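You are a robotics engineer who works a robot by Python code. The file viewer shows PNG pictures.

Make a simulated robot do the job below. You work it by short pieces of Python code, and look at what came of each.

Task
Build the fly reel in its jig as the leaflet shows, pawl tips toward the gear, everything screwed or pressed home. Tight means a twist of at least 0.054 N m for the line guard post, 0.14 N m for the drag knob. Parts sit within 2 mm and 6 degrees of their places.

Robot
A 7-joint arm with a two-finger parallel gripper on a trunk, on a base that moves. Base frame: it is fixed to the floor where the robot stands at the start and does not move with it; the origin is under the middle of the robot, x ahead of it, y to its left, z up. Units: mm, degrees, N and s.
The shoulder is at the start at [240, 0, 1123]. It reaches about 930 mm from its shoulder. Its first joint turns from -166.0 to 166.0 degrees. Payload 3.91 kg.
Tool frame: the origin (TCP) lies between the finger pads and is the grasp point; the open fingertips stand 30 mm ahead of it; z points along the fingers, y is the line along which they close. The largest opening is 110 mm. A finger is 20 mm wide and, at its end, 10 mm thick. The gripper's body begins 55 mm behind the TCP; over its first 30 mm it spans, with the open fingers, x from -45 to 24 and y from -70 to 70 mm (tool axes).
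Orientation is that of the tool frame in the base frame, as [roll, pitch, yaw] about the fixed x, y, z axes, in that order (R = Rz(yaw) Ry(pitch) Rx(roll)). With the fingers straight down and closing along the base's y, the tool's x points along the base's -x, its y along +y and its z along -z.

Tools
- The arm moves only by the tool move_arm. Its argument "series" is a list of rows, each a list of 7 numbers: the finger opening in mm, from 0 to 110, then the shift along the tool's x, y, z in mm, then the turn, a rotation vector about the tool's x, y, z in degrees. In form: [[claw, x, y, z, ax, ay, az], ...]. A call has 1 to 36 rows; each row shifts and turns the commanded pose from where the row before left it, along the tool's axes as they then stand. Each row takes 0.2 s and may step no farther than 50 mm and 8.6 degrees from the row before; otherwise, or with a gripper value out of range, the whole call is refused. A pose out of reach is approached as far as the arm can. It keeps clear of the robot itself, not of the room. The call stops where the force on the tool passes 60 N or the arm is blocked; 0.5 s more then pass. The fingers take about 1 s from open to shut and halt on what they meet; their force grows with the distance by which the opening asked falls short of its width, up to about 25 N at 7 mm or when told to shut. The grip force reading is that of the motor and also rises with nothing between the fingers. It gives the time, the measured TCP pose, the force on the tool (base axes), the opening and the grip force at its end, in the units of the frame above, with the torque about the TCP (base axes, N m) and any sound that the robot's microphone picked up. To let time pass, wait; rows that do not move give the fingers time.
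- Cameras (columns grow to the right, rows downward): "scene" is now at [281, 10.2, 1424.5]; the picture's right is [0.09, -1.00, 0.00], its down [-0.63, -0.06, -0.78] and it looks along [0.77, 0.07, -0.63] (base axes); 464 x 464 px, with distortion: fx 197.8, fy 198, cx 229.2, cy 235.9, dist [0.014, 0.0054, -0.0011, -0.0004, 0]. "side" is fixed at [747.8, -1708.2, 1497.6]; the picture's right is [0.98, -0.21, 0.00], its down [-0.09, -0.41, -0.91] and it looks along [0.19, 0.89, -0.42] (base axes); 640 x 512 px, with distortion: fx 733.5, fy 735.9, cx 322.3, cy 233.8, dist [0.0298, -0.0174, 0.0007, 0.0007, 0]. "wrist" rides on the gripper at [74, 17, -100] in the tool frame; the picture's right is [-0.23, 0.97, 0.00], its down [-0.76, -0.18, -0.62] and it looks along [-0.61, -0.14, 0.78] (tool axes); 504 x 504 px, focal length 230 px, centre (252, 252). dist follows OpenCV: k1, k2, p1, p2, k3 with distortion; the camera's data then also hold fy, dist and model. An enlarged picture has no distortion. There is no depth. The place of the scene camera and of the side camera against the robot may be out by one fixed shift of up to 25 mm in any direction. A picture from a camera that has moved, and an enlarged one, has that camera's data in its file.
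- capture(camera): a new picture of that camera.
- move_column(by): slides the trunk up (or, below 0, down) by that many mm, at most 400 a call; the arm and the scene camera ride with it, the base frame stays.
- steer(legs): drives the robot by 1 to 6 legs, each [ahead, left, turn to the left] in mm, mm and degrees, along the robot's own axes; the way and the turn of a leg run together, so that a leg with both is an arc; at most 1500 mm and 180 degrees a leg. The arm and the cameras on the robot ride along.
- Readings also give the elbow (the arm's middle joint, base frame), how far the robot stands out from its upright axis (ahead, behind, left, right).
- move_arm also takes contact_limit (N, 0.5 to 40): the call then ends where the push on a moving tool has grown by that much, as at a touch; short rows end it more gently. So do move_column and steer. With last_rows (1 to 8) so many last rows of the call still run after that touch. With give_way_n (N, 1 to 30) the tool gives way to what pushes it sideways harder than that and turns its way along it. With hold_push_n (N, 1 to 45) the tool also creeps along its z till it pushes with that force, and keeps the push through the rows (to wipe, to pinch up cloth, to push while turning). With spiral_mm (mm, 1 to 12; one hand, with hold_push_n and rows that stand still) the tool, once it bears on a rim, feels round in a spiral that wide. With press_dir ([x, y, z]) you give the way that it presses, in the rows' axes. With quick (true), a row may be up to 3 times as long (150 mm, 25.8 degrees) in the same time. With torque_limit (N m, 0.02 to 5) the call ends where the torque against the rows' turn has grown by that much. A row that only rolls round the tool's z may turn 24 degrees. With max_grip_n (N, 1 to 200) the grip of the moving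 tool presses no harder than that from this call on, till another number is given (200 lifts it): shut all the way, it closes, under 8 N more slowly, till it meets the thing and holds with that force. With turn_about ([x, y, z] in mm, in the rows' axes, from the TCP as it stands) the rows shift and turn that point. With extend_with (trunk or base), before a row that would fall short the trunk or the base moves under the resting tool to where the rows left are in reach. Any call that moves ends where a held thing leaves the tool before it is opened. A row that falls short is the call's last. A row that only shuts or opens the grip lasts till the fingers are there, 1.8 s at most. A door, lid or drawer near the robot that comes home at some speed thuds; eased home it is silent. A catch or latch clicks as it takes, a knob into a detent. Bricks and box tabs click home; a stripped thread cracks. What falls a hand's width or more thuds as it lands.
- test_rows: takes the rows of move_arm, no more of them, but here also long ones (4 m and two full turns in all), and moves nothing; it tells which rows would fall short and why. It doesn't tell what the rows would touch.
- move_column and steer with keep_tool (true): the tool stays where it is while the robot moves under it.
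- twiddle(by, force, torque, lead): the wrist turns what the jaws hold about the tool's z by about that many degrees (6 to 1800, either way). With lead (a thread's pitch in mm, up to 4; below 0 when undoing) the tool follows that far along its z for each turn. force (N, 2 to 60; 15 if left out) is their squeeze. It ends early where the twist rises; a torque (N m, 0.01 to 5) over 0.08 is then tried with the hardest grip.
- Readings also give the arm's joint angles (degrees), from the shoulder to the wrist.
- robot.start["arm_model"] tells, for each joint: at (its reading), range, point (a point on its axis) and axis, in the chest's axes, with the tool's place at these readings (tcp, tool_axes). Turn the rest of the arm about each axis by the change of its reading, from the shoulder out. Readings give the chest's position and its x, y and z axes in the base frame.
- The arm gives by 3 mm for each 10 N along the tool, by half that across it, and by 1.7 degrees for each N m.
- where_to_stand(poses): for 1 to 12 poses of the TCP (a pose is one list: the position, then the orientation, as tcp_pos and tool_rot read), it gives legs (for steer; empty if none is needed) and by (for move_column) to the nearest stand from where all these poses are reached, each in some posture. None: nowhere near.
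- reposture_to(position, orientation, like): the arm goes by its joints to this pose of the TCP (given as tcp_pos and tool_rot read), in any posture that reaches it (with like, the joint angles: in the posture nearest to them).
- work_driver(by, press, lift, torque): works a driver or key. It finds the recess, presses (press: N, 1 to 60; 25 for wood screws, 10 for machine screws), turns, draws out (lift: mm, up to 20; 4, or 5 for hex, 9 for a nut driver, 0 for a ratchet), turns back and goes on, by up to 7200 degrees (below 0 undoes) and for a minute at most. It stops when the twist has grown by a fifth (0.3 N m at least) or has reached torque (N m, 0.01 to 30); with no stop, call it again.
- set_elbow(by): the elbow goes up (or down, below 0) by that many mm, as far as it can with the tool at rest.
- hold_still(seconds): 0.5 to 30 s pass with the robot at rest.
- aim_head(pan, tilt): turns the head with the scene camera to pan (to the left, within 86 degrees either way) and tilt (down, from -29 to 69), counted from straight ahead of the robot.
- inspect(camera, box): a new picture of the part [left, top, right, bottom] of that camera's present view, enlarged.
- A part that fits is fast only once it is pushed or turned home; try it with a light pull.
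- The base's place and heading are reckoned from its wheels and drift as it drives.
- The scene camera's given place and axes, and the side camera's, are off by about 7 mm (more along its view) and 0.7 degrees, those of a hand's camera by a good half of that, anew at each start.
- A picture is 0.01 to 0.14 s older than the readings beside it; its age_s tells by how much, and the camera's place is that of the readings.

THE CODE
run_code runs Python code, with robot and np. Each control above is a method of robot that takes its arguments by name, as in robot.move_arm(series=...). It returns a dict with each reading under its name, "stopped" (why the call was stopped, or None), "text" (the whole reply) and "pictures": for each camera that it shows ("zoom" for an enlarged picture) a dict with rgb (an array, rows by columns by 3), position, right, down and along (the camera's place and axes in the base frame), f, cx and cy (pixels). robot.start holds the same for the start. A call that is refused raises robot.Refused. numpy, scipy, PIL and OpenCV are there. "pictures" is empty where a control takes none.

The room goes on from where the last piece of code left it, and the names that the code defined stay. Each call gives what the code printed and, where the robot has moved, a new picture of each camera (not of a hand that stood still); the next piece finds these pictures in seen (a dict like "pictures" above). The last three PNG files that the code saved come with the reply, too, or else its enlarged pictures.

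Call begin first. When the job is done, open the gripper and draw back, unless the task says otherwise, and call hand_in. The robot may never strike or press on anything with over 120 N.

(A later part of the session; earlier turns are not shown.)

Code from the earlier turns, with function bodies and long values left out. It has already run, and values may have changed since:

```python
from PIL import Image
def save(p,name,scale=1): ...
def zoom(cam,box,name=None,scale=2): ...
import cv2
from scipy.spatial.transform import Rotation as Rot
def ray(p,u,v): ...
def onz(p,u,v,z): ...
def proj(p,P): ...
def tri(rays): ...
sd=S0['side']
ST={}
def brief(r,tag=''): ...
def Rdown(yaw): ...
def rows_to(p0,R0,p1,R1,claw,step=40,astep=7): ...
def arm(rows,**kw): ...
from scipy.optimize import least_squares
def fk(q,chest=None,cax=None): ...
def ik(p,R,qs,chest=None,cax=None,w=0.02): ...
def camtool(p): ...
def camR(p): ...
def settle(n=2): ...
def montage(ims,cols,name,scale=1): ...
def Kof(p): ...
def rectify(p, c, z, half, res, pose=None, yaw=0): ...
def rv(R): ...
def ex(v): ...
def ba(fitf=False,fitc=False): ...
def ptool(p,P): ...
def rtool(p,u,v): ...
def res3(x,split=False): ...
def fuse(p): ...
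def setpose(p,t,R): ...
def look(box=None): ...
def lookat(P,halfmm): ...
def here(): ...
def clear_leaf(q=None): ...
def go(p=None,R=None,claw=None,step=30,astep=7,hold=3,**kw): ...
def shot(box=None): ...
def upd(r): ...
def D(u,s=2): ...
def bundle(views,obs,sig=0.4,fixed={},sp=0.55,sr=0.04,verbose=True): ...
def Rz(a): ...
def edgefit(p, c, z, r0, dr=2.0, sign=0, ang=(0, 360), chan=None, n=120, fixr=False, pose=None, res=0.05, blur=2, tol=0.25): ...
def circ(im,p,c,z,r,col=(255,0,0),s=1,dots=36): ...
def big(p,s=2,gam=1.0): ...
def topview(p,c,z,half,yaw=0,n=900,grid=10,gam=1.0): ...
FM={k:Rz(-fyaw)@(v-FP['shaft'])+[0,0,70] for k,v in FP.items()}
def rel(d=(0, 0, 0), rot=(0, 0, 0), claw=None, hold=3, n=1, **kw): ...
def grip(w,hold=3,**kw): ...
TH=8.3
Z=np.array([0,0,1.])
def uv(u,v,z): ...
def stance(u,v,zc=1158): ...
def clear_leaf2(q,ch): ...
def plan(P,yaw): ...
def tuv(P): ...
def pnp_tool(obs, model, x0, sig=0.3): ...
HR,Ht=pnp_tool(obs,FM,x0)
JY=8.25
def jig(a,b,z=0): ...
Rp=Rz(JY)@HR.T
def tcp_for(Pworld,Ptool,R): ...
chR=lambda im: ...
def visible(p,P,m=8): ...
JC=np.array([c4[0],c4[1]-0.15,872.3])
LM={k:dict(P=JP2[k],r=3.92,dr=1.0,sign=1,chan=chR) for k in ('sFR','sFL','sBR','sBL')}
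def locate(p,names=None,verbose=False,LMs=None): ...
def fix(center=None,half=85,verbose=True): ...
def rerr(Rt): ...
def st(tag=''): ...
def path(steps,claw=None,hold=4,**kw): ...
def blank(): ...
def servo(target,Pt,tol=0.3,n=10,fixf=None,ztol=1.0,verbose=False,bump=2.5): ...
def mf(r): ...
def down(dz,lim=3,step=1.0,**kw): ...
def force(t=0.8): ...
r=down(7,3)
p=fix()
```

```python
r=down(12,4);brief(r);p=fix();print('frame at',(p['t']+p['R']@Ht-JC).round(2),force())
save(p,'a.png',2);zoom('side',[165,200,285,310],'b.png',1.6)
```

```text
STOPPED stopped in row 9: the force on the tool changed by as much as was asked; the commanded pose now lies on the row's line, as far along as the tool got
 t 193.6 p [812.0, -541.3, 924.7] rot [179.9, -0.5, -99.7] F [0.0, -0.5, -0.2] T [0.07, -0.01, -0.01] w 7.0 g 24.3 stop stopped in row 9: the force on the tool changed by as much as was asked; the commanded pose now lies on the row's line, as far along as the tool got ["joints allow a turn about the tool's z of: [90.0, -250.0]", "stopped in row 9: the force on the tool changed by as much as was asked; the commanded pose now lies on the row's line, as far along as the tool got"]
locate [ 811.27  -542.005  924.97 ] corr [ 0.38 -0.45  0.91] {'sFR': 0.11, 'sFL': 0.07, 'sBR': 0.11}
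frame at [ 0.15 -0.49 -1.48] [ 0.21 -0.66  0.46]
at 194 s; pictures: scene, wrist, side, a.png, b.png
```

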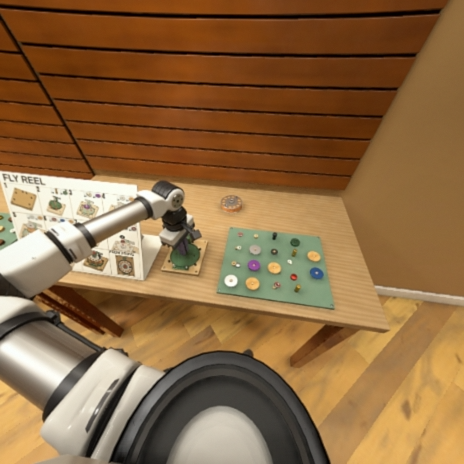

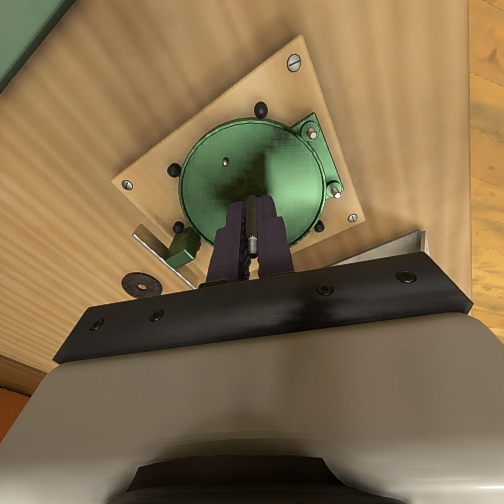

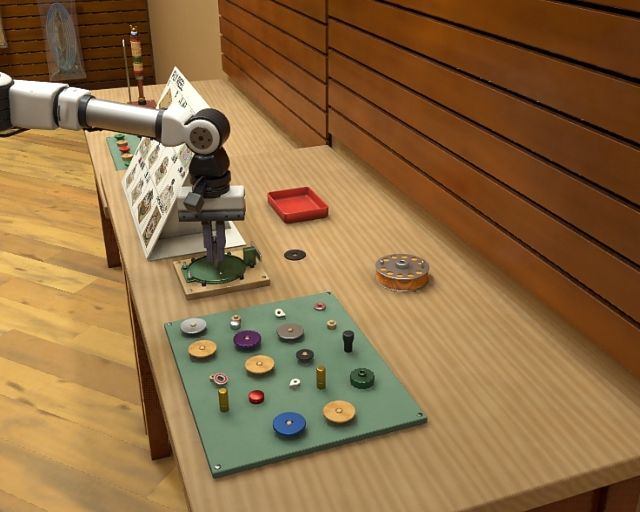

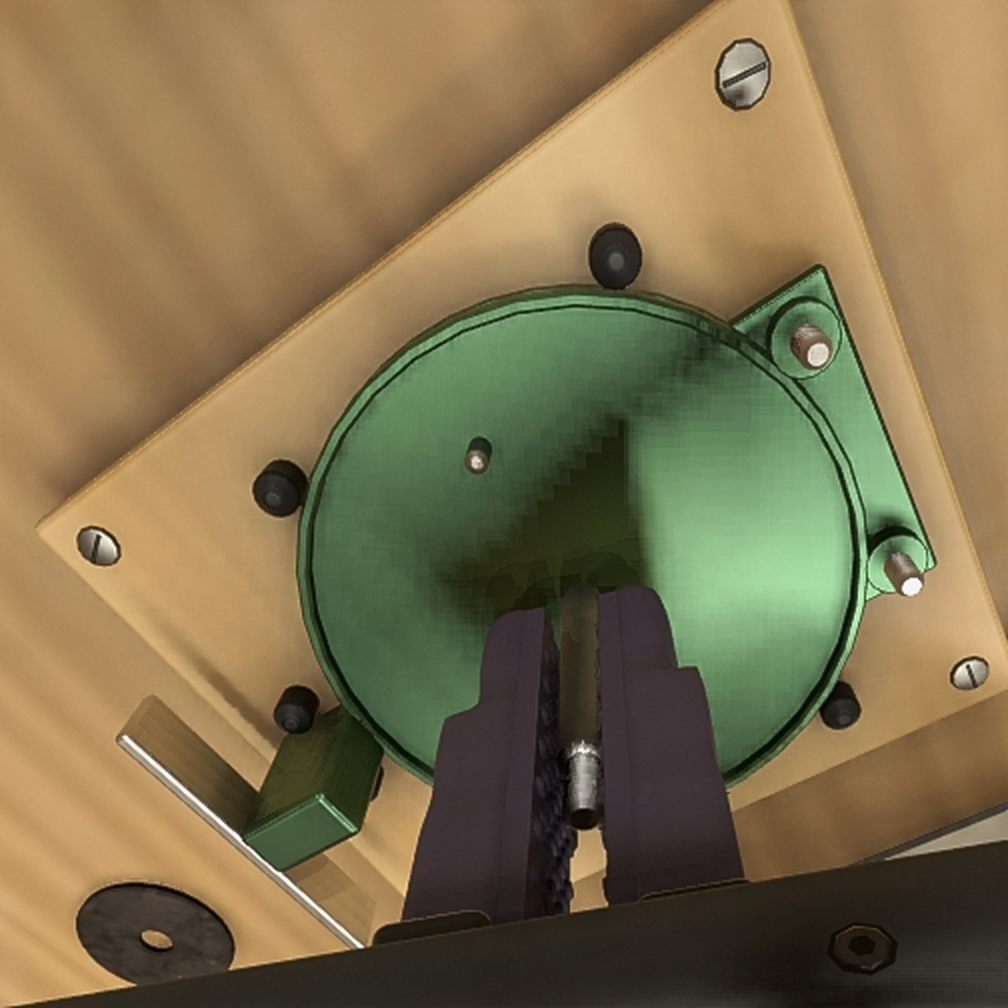

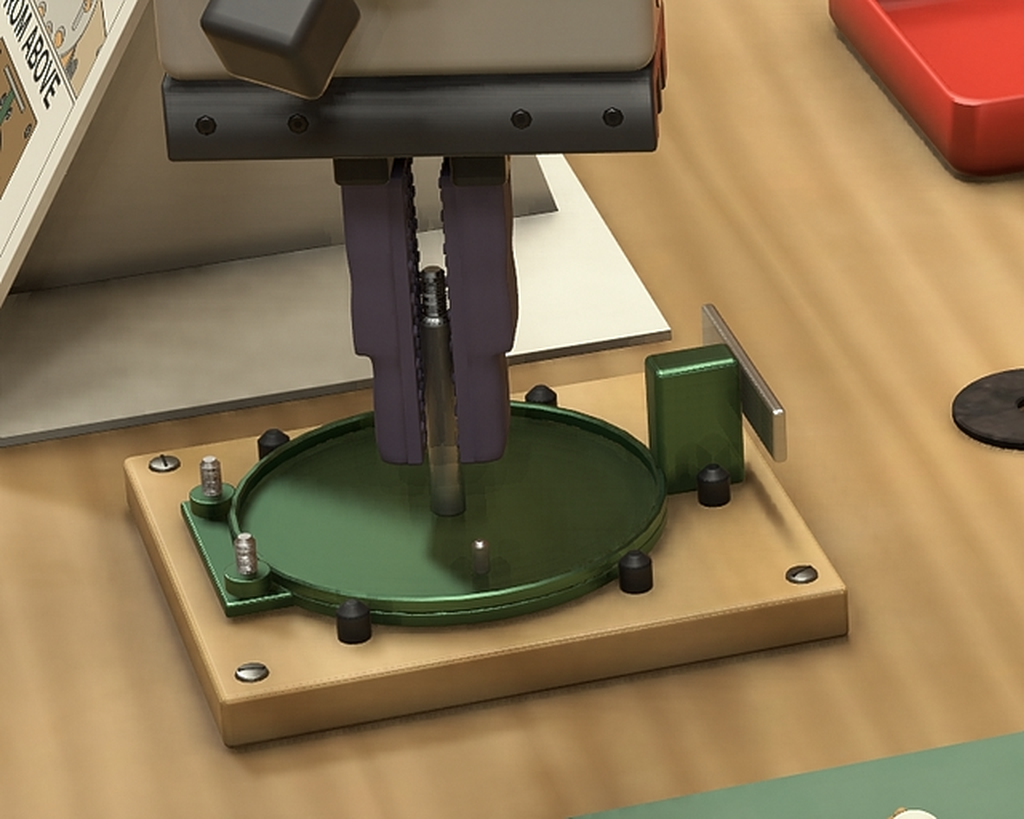

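```python
r=path([(0,0,0)]*5,hold=0,hold_push_n=8);brief(r);p=fix();print('frame at',(p['t']+p['R']@Ht-JC).round(2))
r=path([(0,0,0.8)]*2);brief(r)
brief(grip(30))
path([(0,0,6)]*11);
p=fix(jig(0,0,10),85);save(p,'a.png',2);A1=p
zoom('side',[165,200,285,310],'b.png',1.6)
```

```text
t 195.6 p [811.8, -541.6, 924.4] rot [179.9, -0.3, -99.8] F [-1.2, -0.9, 7.3] T [0.16, -0.07, 0.03] w 7.0 g 25.0 stop None ['mean force: [-0.7, -0.9, 4.83]', "joints allow a turn about the tool's z of: [90.0, -250.0]"]
locate [ 811.203 -542.228  924.606] corr [ 0.28 -0.23  1.06] {'sFR': 0.05, 'sFL': 0.18, 'sBR': 0.24}
frame at [ 0.18 -0.5  -1.85]
 t 196.9 p [811.9, -541.5, 924.4] rot [179.9, -0.4, -99.8] F [-1.1, -1.3, 4.7] T [0.21, -0.04, -0.01] w 7.0 g 24.9 stop None ['mean force: [-0.54, -0.65, 4.31]', "joints allow a turn about the tool's z of: [90.0, -250.0]"]
 t 198.7 p [811.8, -541.6, 924.4] rot [179.9, -0.3, -99.8] F [-0.6, 0.5, 0.5] T [0.03, -0.02, 0.0] w 30.4 g 0.0 stop None ['mean force: [0.19, 0.02, -0.25]', "joints allow a turn about the tool's z of: [90.0, -250.0]"]
locate [ 811.215 -542.2    988.243] corr [-0.49 -0.51 -0.18] {'sFL': 0.03}
at 202 s; pictures: scene, wrist, side, a.png, b.png
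```

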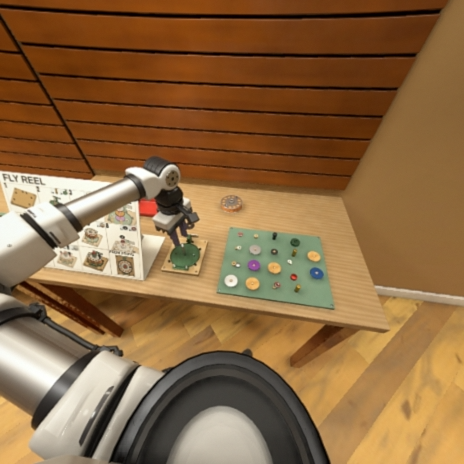

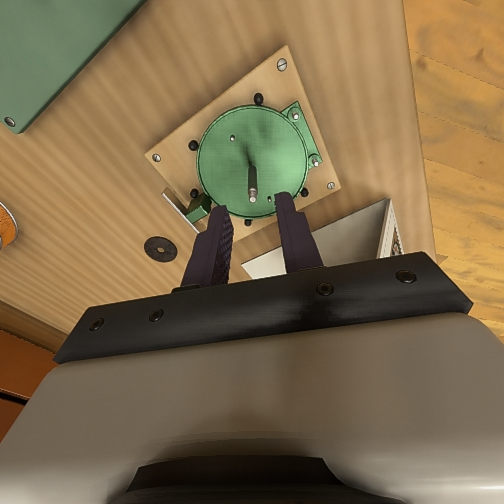

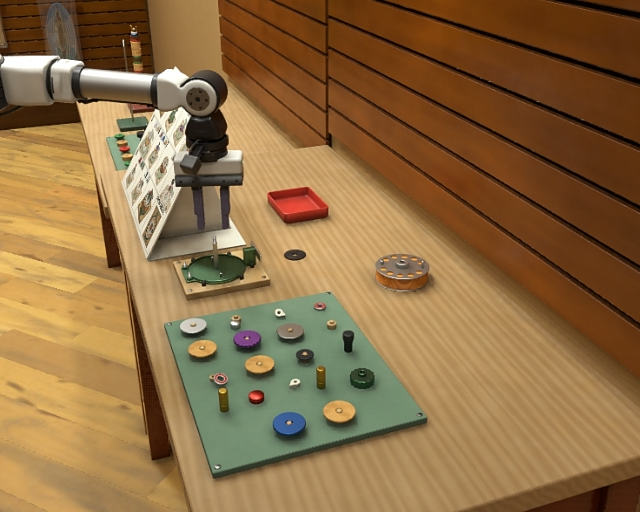

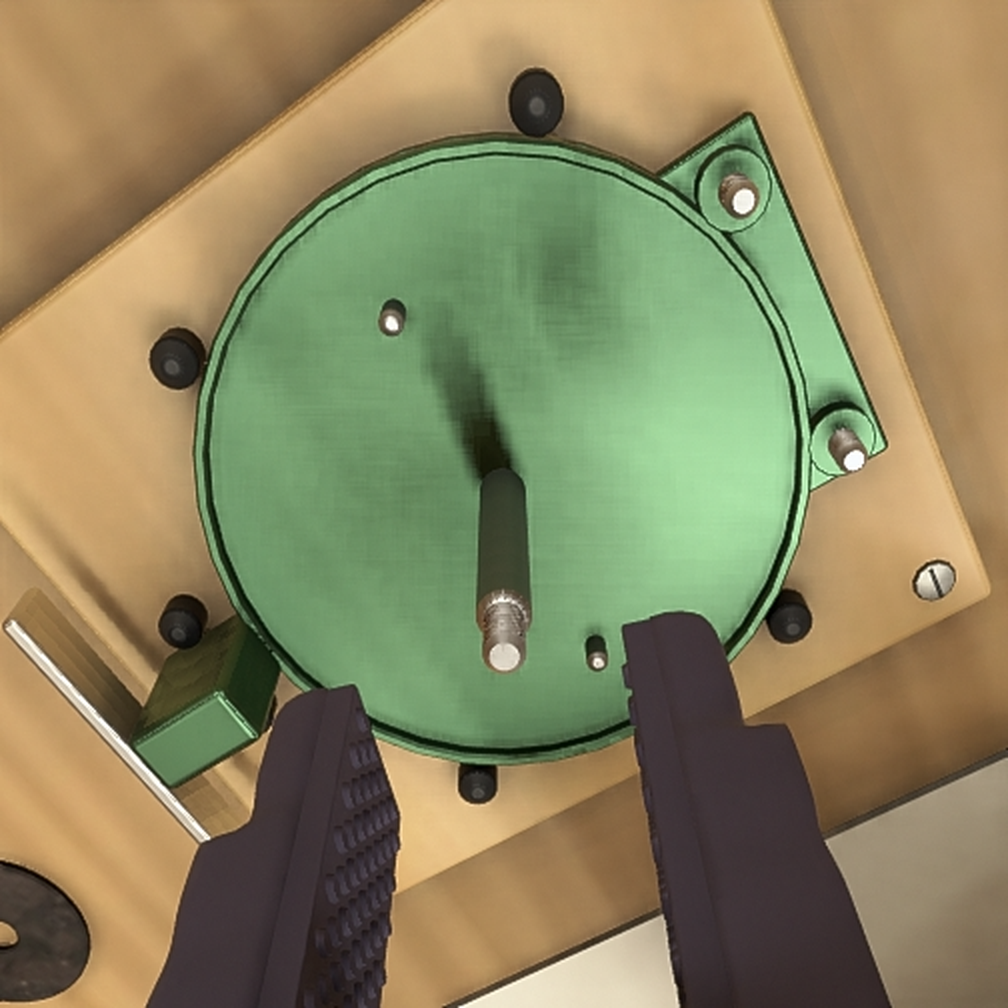

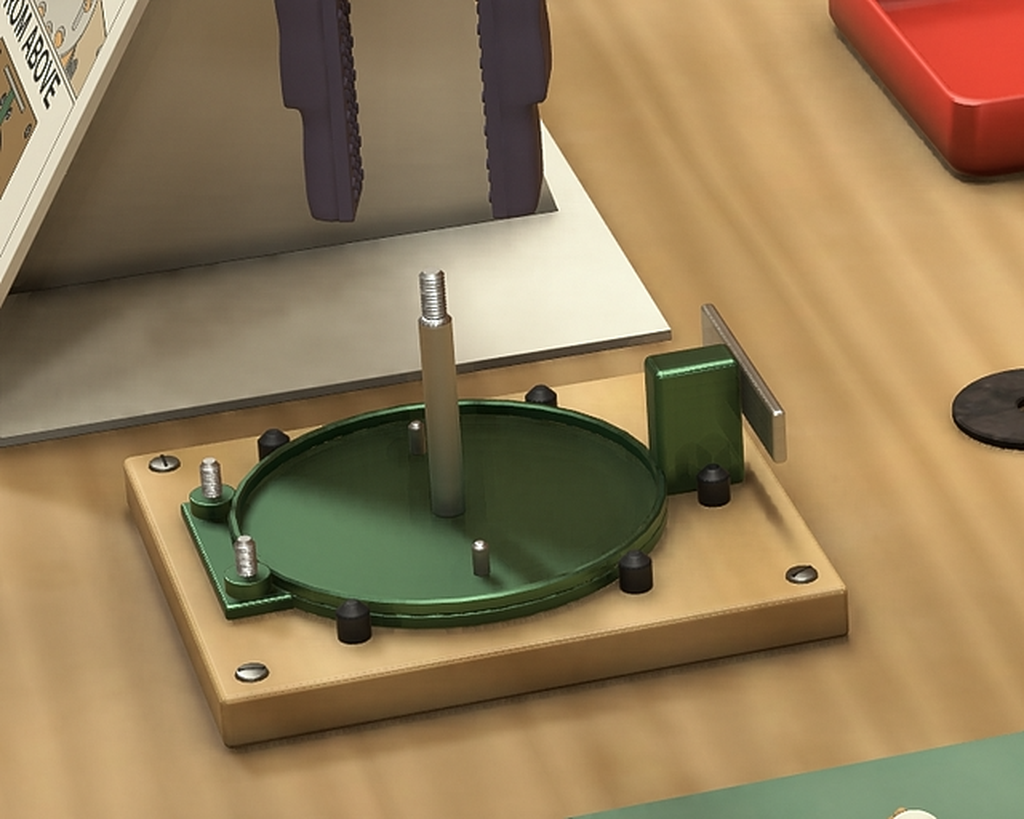

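```python
grip(100)
AV=[]
for (a,b,z,y) in [(0,-35,112,10),(15,-20,112,45),(0,0,112,98),(0,-50,112,98),(-15,-20,112,140),(0,-35,112,180),(40,-30,112,98),(-40,-30,112,98)]:
    go(jig(a,b,z),Rdown(y),step=15,astep=6)
    AV.append(lookat(jig(0,-10,10),105));print(clear_leaf(),ST['r']['joint angles'])
FC=np.array([JC[0]+0.15,JC[1]-0.5,JC[2]-1.9])
FW={k:FC+Rz(JY)@v for k,v in FM.items()}
ims=[]
for p in AV:
    locate(p,verbose=True);im=big(p,1)
    for k in ('shaft','studL','studR','pinL','pinR'): circ(im,p,FW[k],FW[k][2],3.0,dots=6)
    ims.append(im)
montage(ims[:4],2,'a.png');montage(ims[4:],2,'b.png')
```

```text
[354, 161, 140, 159] [-79.6, 96.0, 89.3, 114.1, 84.6, 88.2, 144.7]
[350, 143, 124, 180] [-78.4, 97.0, 90.5, 109.6, 83.5, 87.1, 112.8]
[375, 135, 106, 196] [-82.1, 98.9, 91.5, 111.2, 82.4, 85.5, 61.8]
[357, 173, 156, 245] [-78.3, 99.3, 91.1, 115.0, 81.9, 84.9, 54.7]
[387, 156, 127, 203] [-82.7, 101.7, 92.7, 115.5, 80.6, 82.6, 17.0]
[372, 162, 142, 180] [-79.1, 103.8, 94.1, 113.7, 78.7, 81.1, -24.4]
[332, 143, 136, 221] [-74.2, 98.9, 92.2, 105.8, 82.1, 85.4, 59.7]
[397, 172, 140, 234] [-86.1, 99.7, 90.5, 120.7, 81.4, 84.4, 56.6]
locate [ 816.413 -577.274  984.463] corr [0.3  0.1  0.07] {'sFR': 0.24, 'sFL': 0.15, 'sBR': 0.14}
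locate [ 829.678 -559.366  984.126] corr [-0.82 -0.18  0.09] {'sFR': 0.05, 'sFL': 0.08, 'sBR': 0.33, 'sBL': 0.24}
locate [ 809.683 -543.173  984.05 ] corr [ 0.63 -0.83 -0.03] {'sFR': 0.06, 'sFL': 0.04, 'sBR': 0.33, 'sBL': 0.26}
locate [ 818.726 -592.938  985.047] corr [-0.03 -0.62  0.3 ] {'sFR': 0.08, 'sFL': 0.03, 'sBR': 0.31, 'sBL': 0.26}
locate [ 799.168 -564.798  984.057] corr [-0.12 -1.1   0.56] {'sFR': 0.11, 'sFL': 0.08, 'sBR': 0.21, 'sBL': 0.2}
locate [ 816.287 -578.047  984.702] corr [-0.62  0.02 -0.61] {'sFR': 0.1, 'sFL': 0.08, 'sBL': 0.11}
locate [ 854.907 -565.843  983.318] corr [-0.28 -0.45  0.27] {'sFR': 0.12, 'sBR': 0.34, 'sBL': 0.27}
locate [ 774.709 -578.417  984.301] corr [-0.45 -0.51 -0.08] {'sFR': 0.19, 'sFL': 0.14, 'sBR': 0.06}
at 222 s; pictures: scene, wrist, side, a.png, b.png
```

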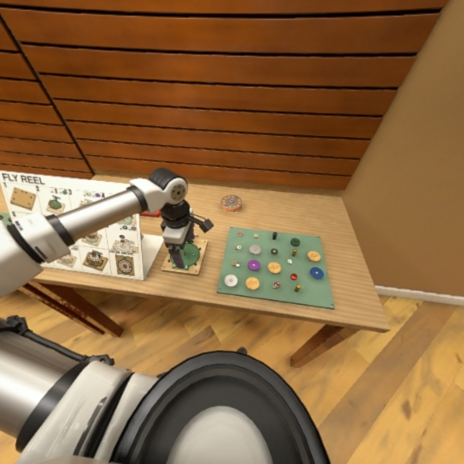

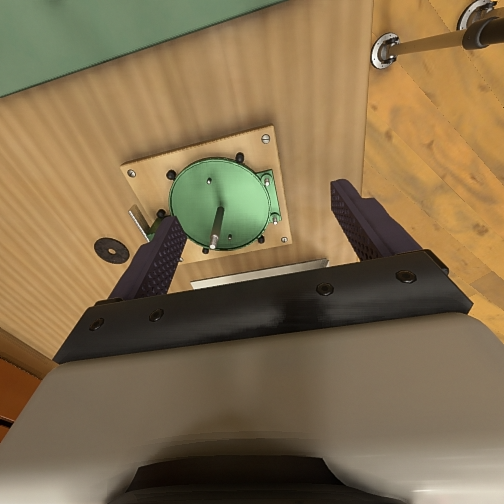

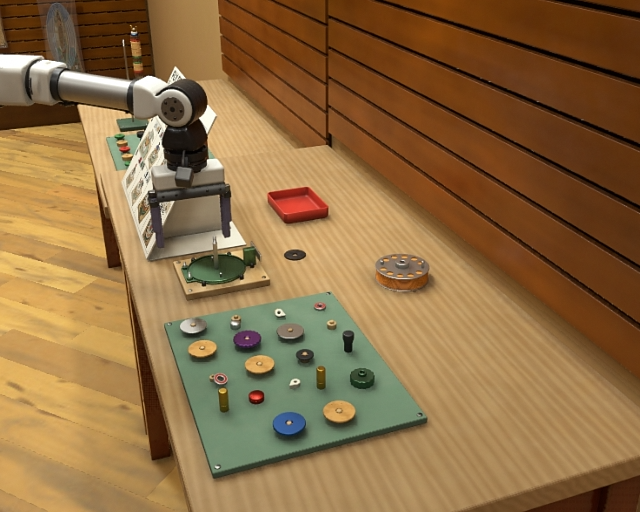

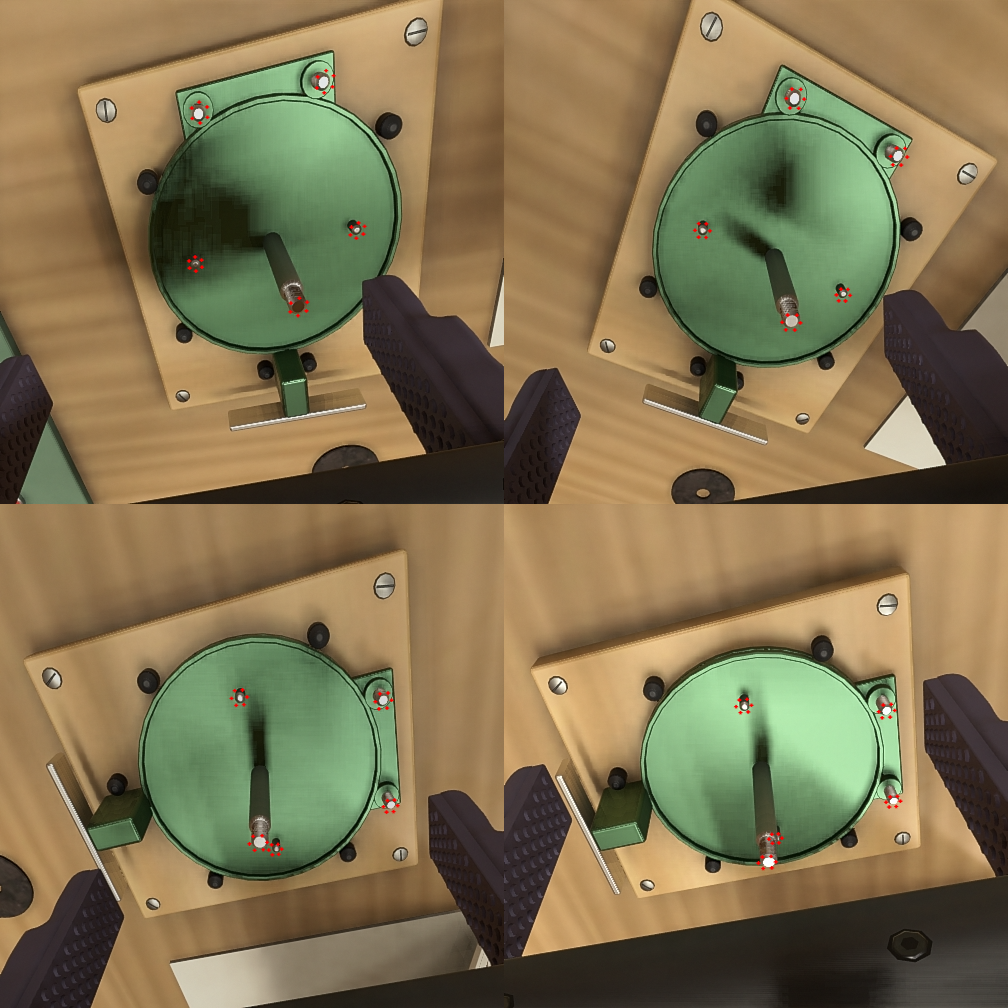

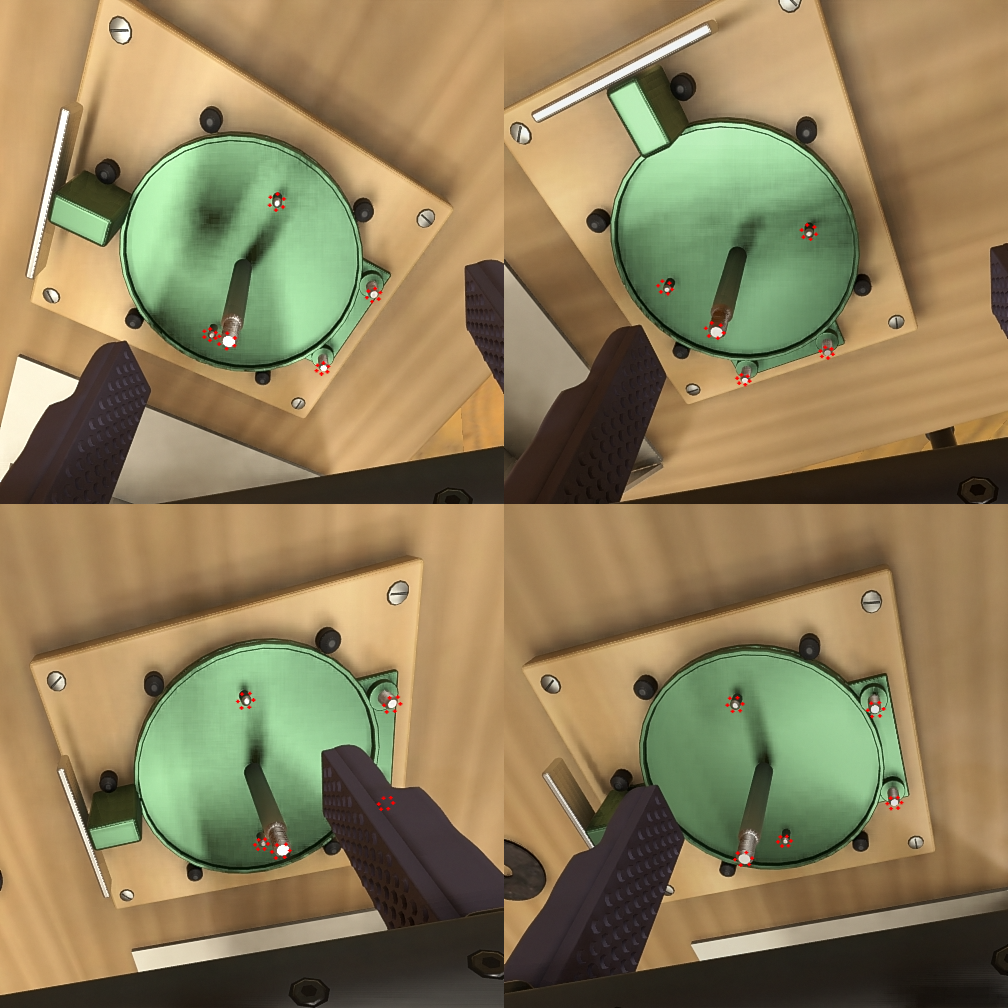

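```python
chB=lambda im:im[...,2]
def blob(p,P,r,search=1.3,thr=0.55):
    im,H,Wm=rectify(p,P,P[2],r+search+0.6,0.05)
    g=cv2.GaussianBlur(im[...,2].astype(np.float32),(0,0),3)
    n=g.shape[0];yy,xx=np.mgrid[:n,:n];rr=np.hypot(yy-(n-1)/2,xx-(n-1)/2)*0.05
    k=np.zeros((2*int(r/0.05)+1,)*2,np.float32);cv2.circle(k,(k.shape[0]//2,)*2,int(r/0.05),1,-1);k/=k.sum()
    sm=cv2.filter2D(g,-1,k);sm[rr>search]=0;y,x=np.unravel_index(sm.argmax(),sm.shape)
    c=Wm@[x,y,1]
    return edgefit(p,c,P[2],r,0.5,sign=-1,chan=chB,n=36,tol=0.2),g[y,x]
ob3={}
for k in LM:
    ob3[k]={}
    for i,p in enumerate(AV):
        P=LM[k]['P']
        if not visible(p,P,14): continue
        x,qf=edgefit(p,P,P[2],3.92,0.9,sign=1,chan=chR,n=60)
        if qf>0.85 and abs(x[2]-3.92)<0.2: ob3[k][i]=proj(p,[x[0],x[1],P[2]])
for k,r_ in dict(shaft=1.9,studL=1.6,studR=1.6,pinL=0.95,pinR=0.95).items():
    ob3[k]={};out=[]
    for i,p in enumerate(AV):
        (x,qf),g=blob(p,FW[k],r_);out.append((round(float(x[2]),2),round(float(qf),2),int(g)))
        if qf>0.85 and g>150 and abs(x[2]-r_)<0.3: ob3[k][i]=proj(p,[x[0],x[1],FW[k][2]])
    print(k,out,len(ob3[k]))
W3=bundle(AV,ob3,sig=0.2)
for k,v in W3.items(): print(k,v,Rz(-JY)@(v-FC))
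```

```text
shaft [(1.8, 0.5, 16), (2.02, 1.0, 170), (2.05, 1.0, 198), (2.11, 1.0, 254), (2.12, 1.0, 254), (2.05, 1.0, 214), (2.11, 1.0, 254), (2.06, 1.0, 196)] 7
studL [(1.56, 1.0, 229), (1.58, 1.0, 228), (1.59, 1.0, 216), (1.64, 1.0, 254), (1.6, 1.0, 253), (1.5, 1.0, 215), (1.71, 0.72, 59), (1.59, 1.0, 226)] 7
studR [(1.57, 1.0, 225), (1.56, 1.0, 228), (1.58, 1.0, 217), (1.59, 1.0, 253), (1.53, 1.0, 200), (1.45, 0.97, 160), (1.54, 1.0, 233), (1.58, 1.0, 225)] 8
pinL [(0.98, 1.0, 171), (1.01, 1.0, 200), (1.05, 1.0, 178), (0.44, 0.97, 158), (1.01, 1.0, 183), (0.98, 1.0, 208), (1.02, 1.0, 171), (0.99, 1.0, 190)] 7
pinR [(0.73, 0.86, 161), (0.96, 1.0, 209), (0.95, 0.92, 218), (1.06, 1.0, 253), (1.0, 1.0, 253), (0.93, 0.92, 207), (1.03, 1.0, 253), (1.01, 1.0, 212)] 8
rms px 0.1812722321289251 max 0.9596913454743401 pose corr [[0.5, 0.3, -0.0], [-0.6, 0.2, -0.1], [0.8, -0.4, -0.1], [0.1, -0.1, 0.2], [-0.1, -0.7, 0.6], [-0.3, 0.5, -0.4], [-0.1, 0.0, 0.4], [-0.3, 0.1, -0.6]]
sFR [ 761.018 -605.178  873.862] [-58.703 -54.379   3.462]
sFL [ 745.152 -496.513  873.954] [-58.811  55.439   3.554]
sBR [ 889.359 -586.468  874.073] [ 70.996 -54.279   3.673]
sBL [ 873.547 -477.738  874.007] [70.949 55.596  3.607]
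shaft [ 810.853 -542.963  940.846] [-0.456  0.041 70.446]
studL [ 755.975 -530.156  890.786] [-52.928  20.59   20.386]
studR [ 762.225 -571.63   890.745] [-52.694 -21.351  20.345]
pinL [ 805.963 -510.431  885.26 ] [-0.626 32.938 14.86 ]
pinR [ 815.688 -575.3    884.329] [ -0.311 -32.654  13.929]
at 222 s; pictures: none, as the robot has not moved
```

```python
for k in LM: LM[k]['P']=W3[k]
SH=W3['shaft'].copy()
go(uv(700,-800,1010),Rdown(98),step=20)
MV=[]
for (u,v,z,y) in [(700,-850,1000,98),(820,-850,1000,98),(820,-950,1000,98),(700,-950,1000,98),(700,-1050,1000,98),(820,-1050,1000,98),(780,-1030,1000,20),(780,-900,1000,20)]:
    go(uv(u,v,z),Rdown(y),step=25,astep=7);MV.append(look([112,0,392,280]))
print(ST['r']['joint angles'])
montage([topview(p,uv(760,-965,0),872,200,TH,500,grid=0) for p in MV],4,'a.png')
zoom('side',[170,295,300,399],'b.png',1.8);zoom('side',[260,295,390,399],'c.png',1.8)
```

```text
[-49.8, 98.2, 88.8, 108.9, 81.8, 88.6, 109.7]
at 239 s; pictures: scene, wrist, side, a.png, b.png, c.png
```

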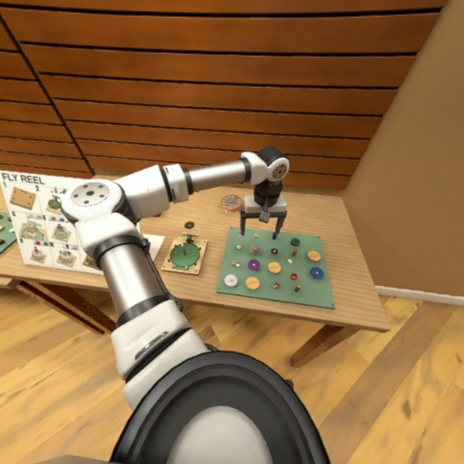

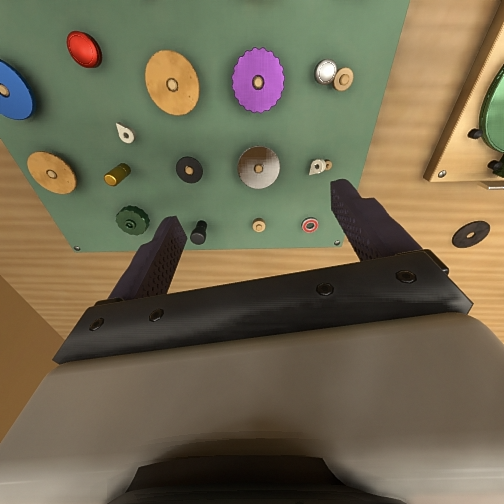

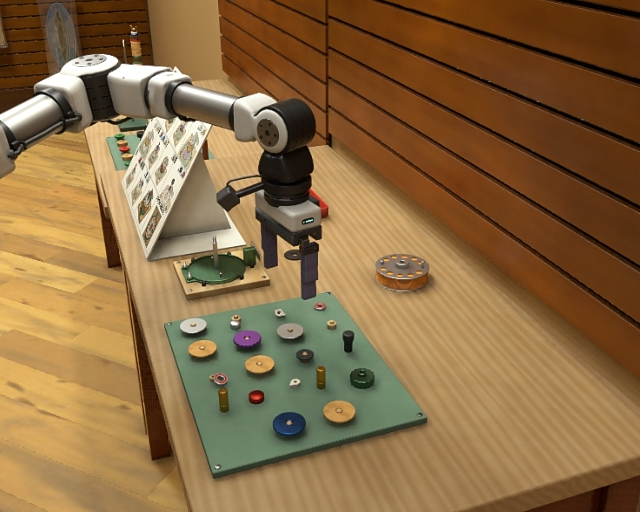

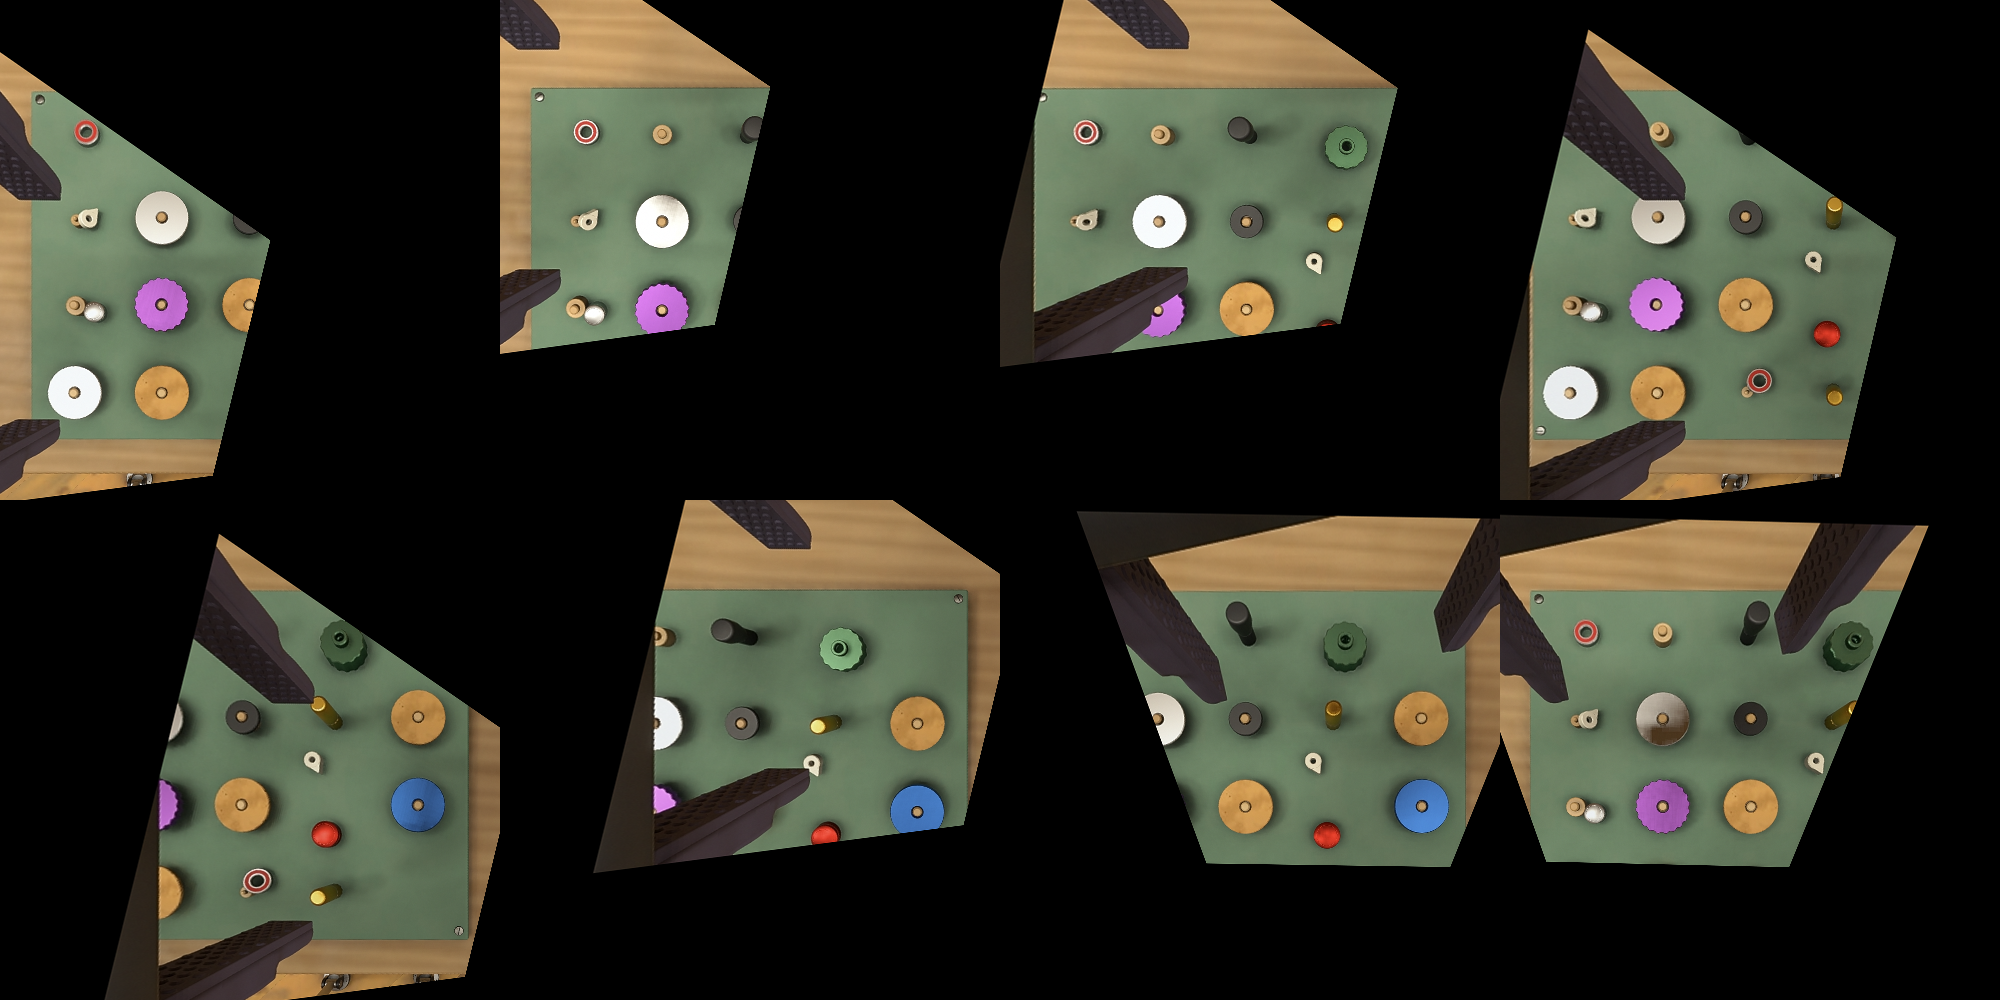

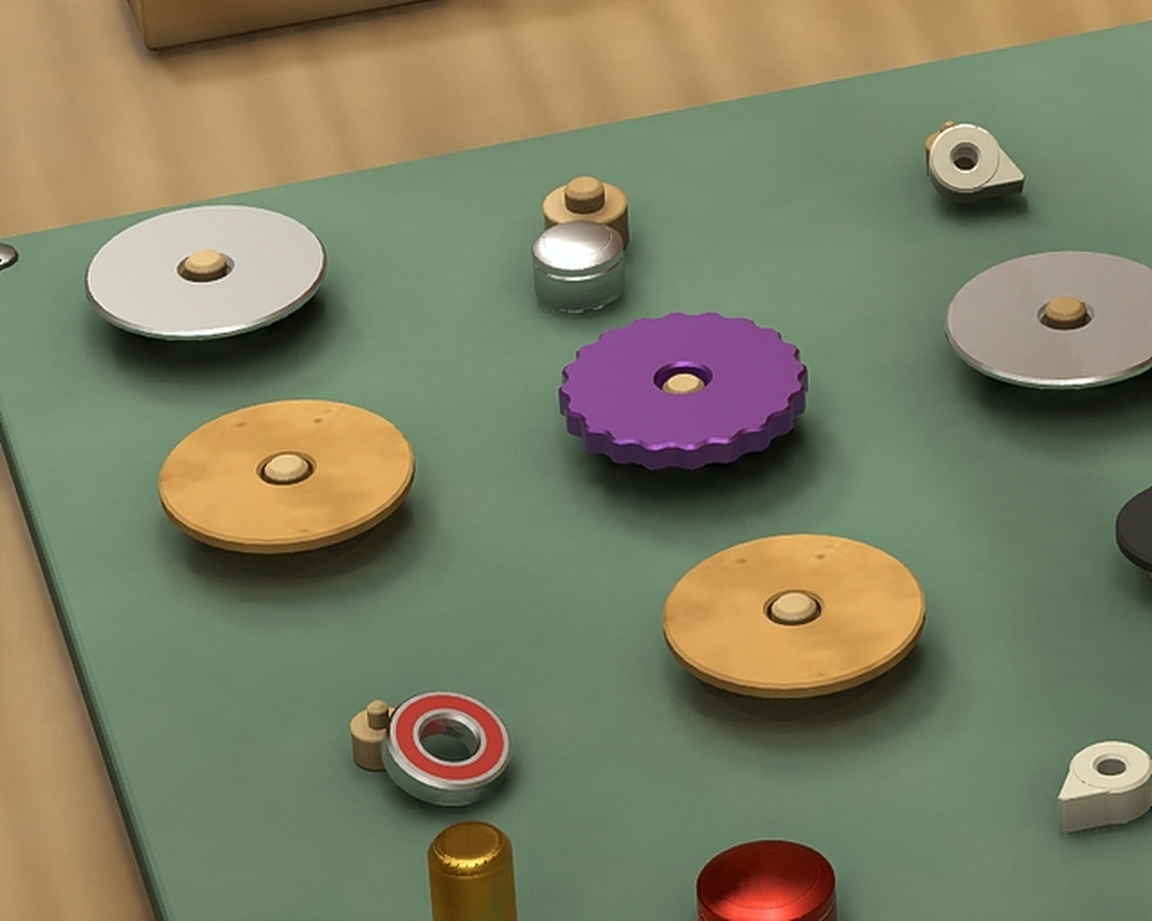

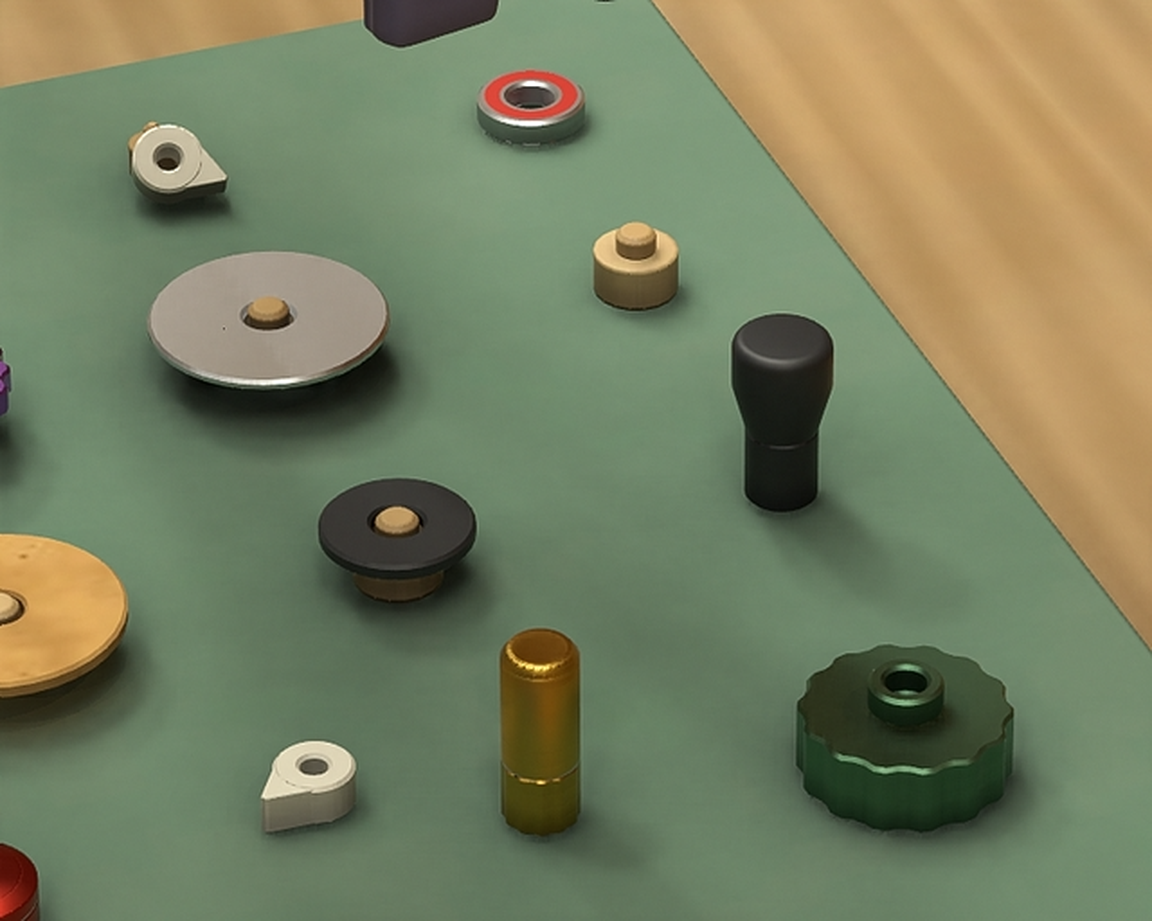

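```python
def px2w(x,y,z=872): return uv(760-(y-249.5)*0.8,-965-(x-249.5)*0.8,z)
guess=dict(mBL=(px2w(39,98,864),3.9),mBR=(px2w(458,98,864),3.9),mFL=(px2w(40,431,864),3.9),mFR=(px2w(459,431,864),3.9),
 steel1=(px2w(73,393,874),21),steel2=(px2w(161,219,874),21),cork1=(px2w(160,393,874),21),cork2=(px2w(247,305,874),21),cork3=(px2w(419,219,874),21),blue=(px2w(419,306,874),21),black=(px2w(246,219,874),13))
def chM(im):
    s=im.sum(2)+30;return 300*np.abs((im[...,1]-im[...,0])/s-0.075)+300*np.abs((im[...,1]-im[...,2])/s-0.09)
ob4={}
for k,(P,r_) in guess.items():
    ob4[k]={};out=[]
    for i,p in enumerate(MV):
        if not all(visible(p,P+r_*0.7*np.array(d),5) for d in ([1,0,0],[-1,0,0],[0,1,0],[0,-1,0])): continue
        x,qf=edgefit(p,P,P[2],r_,3.0 if r_>5 else 2.5,sign=0,n=90,tol=0.3)
        x,qf=edgefit(p,x,P[2],x[2],1.0,sign=0,n=90,tol=0.3);out.append((i,x.round(1).tolist(),round(float(qf),2)))
        if qf>0.6 and abs(x[2]-r_)<1: ob4[k][i]=proj(p,[x[0],x[1],P[2]])
    print(k,out)
ob4={k:v for k,v in ob4.items() if len(v)>=2}
W4=bundle(MV,ob4,sig=0.4)
for k,v in W4.items(): print(k,v,tuv(v),len(ob4[k]))
```

```text
mBL [(0, [987.6, -660.1, 3.1], 0.54), (1, [987.9, -659.7, 1.3], 0.79), (7, [985.6, -658.4, 3.6], 0.5)]
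mBR [(5, [1036.0, -993.1, 1.5], 0.73), (6, [1035.0, -990.2, 3.2], 0.61)]
mFL [(0, [722.5, -701.5, 2.8], 0.6), (3, [720.2, -699.5, 3.5], 0.58)]
mFR [(4, [770.0, -1032.1, 3.4], 0.97)]
steel1 [(0, [758.6, -723.5, 21.0], 0.97), (3, [758.0, -721.1, 21.1], 0.89)]
steel2 [(0, [906.0, -772.1, 20.8], 0.99), (1, [903.9, -772.6, 20.9], 0.99), (2, [903.6, -771.2, 21.0], 0.91), (3, [906.0, -769.9, 20.9], 0.7), (5, [901.9, -768.9, 20.9], 0.62), (7, [905.3, -772.6, 20.9], 0.8)]
cork1 [(0, [768.6, -792.1, 21.4], 0.9), (3, [768.0, -789.8, 21.5], 0.82), (4, [767.8, -787.9, 21.2], 0.59)]
cork2 [(2, [845.0, -849.9, 21.4], 0.88), (3, [847.1, -848.8, 21.5], 0.94), (4, [846.8, -846.4, 21.3], 0.8), (5, [846.9, -851.7, 23.6], 0.42), (6, [845.9, -848.9, 21.5], 0.92), (7, [846.4, -851.9, 21.5], 0.94)]
cork3 [(4, [935.8, -975.0, 21.5], 0.97), (5, [931.9, -975.0, 21.5], 0.9), (6, [935.3, -976.6, 21.5], 0.98)]
blue [(4, [867.0, -984.8, 21.0], 0.97), (5, [862.3, -984.9, 21.0], 0.82), (6, [866.5, -987.2, 21.0], 1.0)]
black [(2, [913.6, -839.3, 13.0], 0.83), (3, [916.2, -838.6, 13.3], 0.73), (4, [916.0, -836.8, 13.3], 0.78), (5, [911.7, -836.4, 13.0], 0.69), (6, [915.2, -838.2, 13.0], 0.86), (7, [915.3, -841.6, 13.5], 1.0)]
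rms px 0.18074862753420898 max 0.5660892283233352 pose corr [[-0.2, -0.2, 0.2], [-0.3, -0.0, 0.0], [-0.4, 0.2, 0.5], [-0.2, -0.1, -0.4], [-0.2, 0.3, -0.2], [0.9, -0.1, -0.1], [0.3, -0.2, -0.2], [0.3, -0.0, 0.0]]
steel1 [ 759.369 -725.582  878.968] [ 646.673 -827.602  878.968] 2
steel2 [ 903.989 -773.033  878.431] [ 782.929 -895.433  878.431] 6
cork1 [ 769.181 -792.839  879.231] [ 646.673 -895.571  879.231] 2
cork2 [ 846.296 -850.517  879.241] [ 714.655 -963.776  879.241] 5
cork3 [ 933.418 -975.497  878.965] [  782.823 -1100.024   878.965] 3
blue [ 866.026 -985.296  880.635] [  714.721 -1099.992   880.635] 3
black [ 913.741 -840.424  879.353] [ 782.85  -963.525  879.353] 6
at 239 s; pictures: none, as the robot has not moved
```

```python
def zraw(cam,box):
    p=dict(robot.inspect(camera=cam,box=[float(b) for b in box])['pictures']['zoom']);p['cx']-=0.5;p['cy']-=0.5;return p
z1=zraw('side',[165,200,285,310]);z2=zraw('side',[170,295,300,399]);z3=zraw('side',[260,295,390,399]);z4=zraw('side',[260,380,380,476])
so=[(z1,W3[k],D(u,1.6)) for k,u in dict(sFL=(163,464),sFR=(251,673),sBR=(801,575),shaft=(431,274),studL=(210,462),studR=(246,540),pinR=(480,544),pinL=(416,425)).items()]
so+=[(z2,W4['steel1']+[0,0,0.3],D((206,270),1.8)),(z2,W4['cork1']+[0,0,0.3],D((287,473),1.8)),(z2,W4['cork2']+[0,0,0.3],D((794,612),1.8)),(z3,W4['steel2']+[0,0,.3],D((269,317),1.8)),(z3,W4['black']+[0,0,.3],D((398,525),1.8))]
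SC0=np.array(z1['position']);SR0=camR(z1)
def sproj(p,P,x):
    v=(SR0@ex(np.radians(x[3:6]))).T@(P-SC0-x[:3]);return np.array([p['cx'],p['cy']])+np.array([p['f'],p.get('fy',p['f'])])*v[:2]/v[2]
def fits(so):
    s=least_squares(lambda x:np.r_[np.concatenate([sproj(p,P,x)-u for p,P,u in so]),x[:3]/20,x[3:]/1.0],np.zeros(6),loss='soft_l1');print(s.x,s.fun[:-6].reshape(-1,2).T.round(1));return s.x
SX=fits(so);print({k:v for k,v in z1.items() if k!='rgb'})
def sfix(p):
    p=dict(p);p['position']=SC0+SX[:3];p['right'],p['down'],p['along']=(SR0@ex(np.radians(SX[3:6]))).T;return p
def side(P,half=40,name=None,scale=1.6):
    q=dict(sfix(sd));u=proj(q,P);d=np.linalg.norm(np.array(P)-q['position']);h=max(53.4,733*half/d)
    u=[np.clip(u[0],h,640-h),np.clip(u[1],h*0.8,512-h*0.8)]
    p=sfix(zraw('side',[u[0]-h,u[1]-h*0.8,u[0]+h,u[1]+h*0.8]))
    if name: save(p,name,scale)
    return p
def elev(p,c,half,n=500,zc=None,grid=5,gam=1.0):
    # picture resampled on the vertical plane through c that faces the camera; dots every grid mm (z multiples of grid)
    c=np.array(c,float);d=c-p['position'];d[2]=0;d/=np.linalg.norm(d);e=np.array([d[1],-d[0],0]);res=2*half/n
    o=c-(n-1)/2*res*(e-Z);H=Kof(p)@camR(p).T@np.c_[e*res,-Z*res,o-p['position']]
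    im=cv2.warpPerspective(p['rgb'],H,(n,n),flags=cv2.INTER_CUBIC|cv2.WARP_INVERSE_MAP);im=np.clip(255*(im/255.)**gam,0,255).astype(np.uint8).copy()
    if grid:
        for z in np.arange(np.ceil((c[2]-half)/grid)*grid,c[2]+half,grid):
            y=int(round((n-1)/2-(z-c[2])/res));cv2.putText(im,str(int(z)),(2,y+4),0,0.4,(255,0,0),1,cv2.LINE_AA)
            for a in np.arange(-int(half/grid)+1,int(half/grid)+1): cv2.circle(im,(int(round((n-1)/2+a*grid/res)),y),1,(255,0,0) if a==0 else (0,0,255),-1)
    return im
def G(i,j,z=868): return uv(646.6+68.1*i,-827.4-68.15*j,z)
montage([elev(side(P),P,30) for P in (G(0,3,885),G(2,3,885),G(3,2,885),G(3,1,885),G(1,1,885),G(2,2,885))],3,'a.png')
```

```text
[ 3.881 -9.183 -4.867 -0.41  -0.192  0.154] [[ 0.8  1.6 -0.1  0.2 -0.2 -0.5 -0.2 -0.3 -0.7  0.1  0.8 -0.4 -0.1]
 [ 0.8  0.3 -0.1 -0.8 -0.3 -0.4  1.9 -0.3 -0.6  0.2  0.4  0.3 -0.4]]
{'position': array([  747.8, -1708.2,  1497.6]), 'right': array([ 0.977, -0.214,  0.   ]), 'down': array([-0.09 , -0.41 , -0.907]), 'along': array([ 0.194,  0.886, -0.42 ]), 'f': 3427.0, 'cx': 773.6, 'cy': 156.7, 'age_s': 0.081}
at 239 s; pictures: a.png
```

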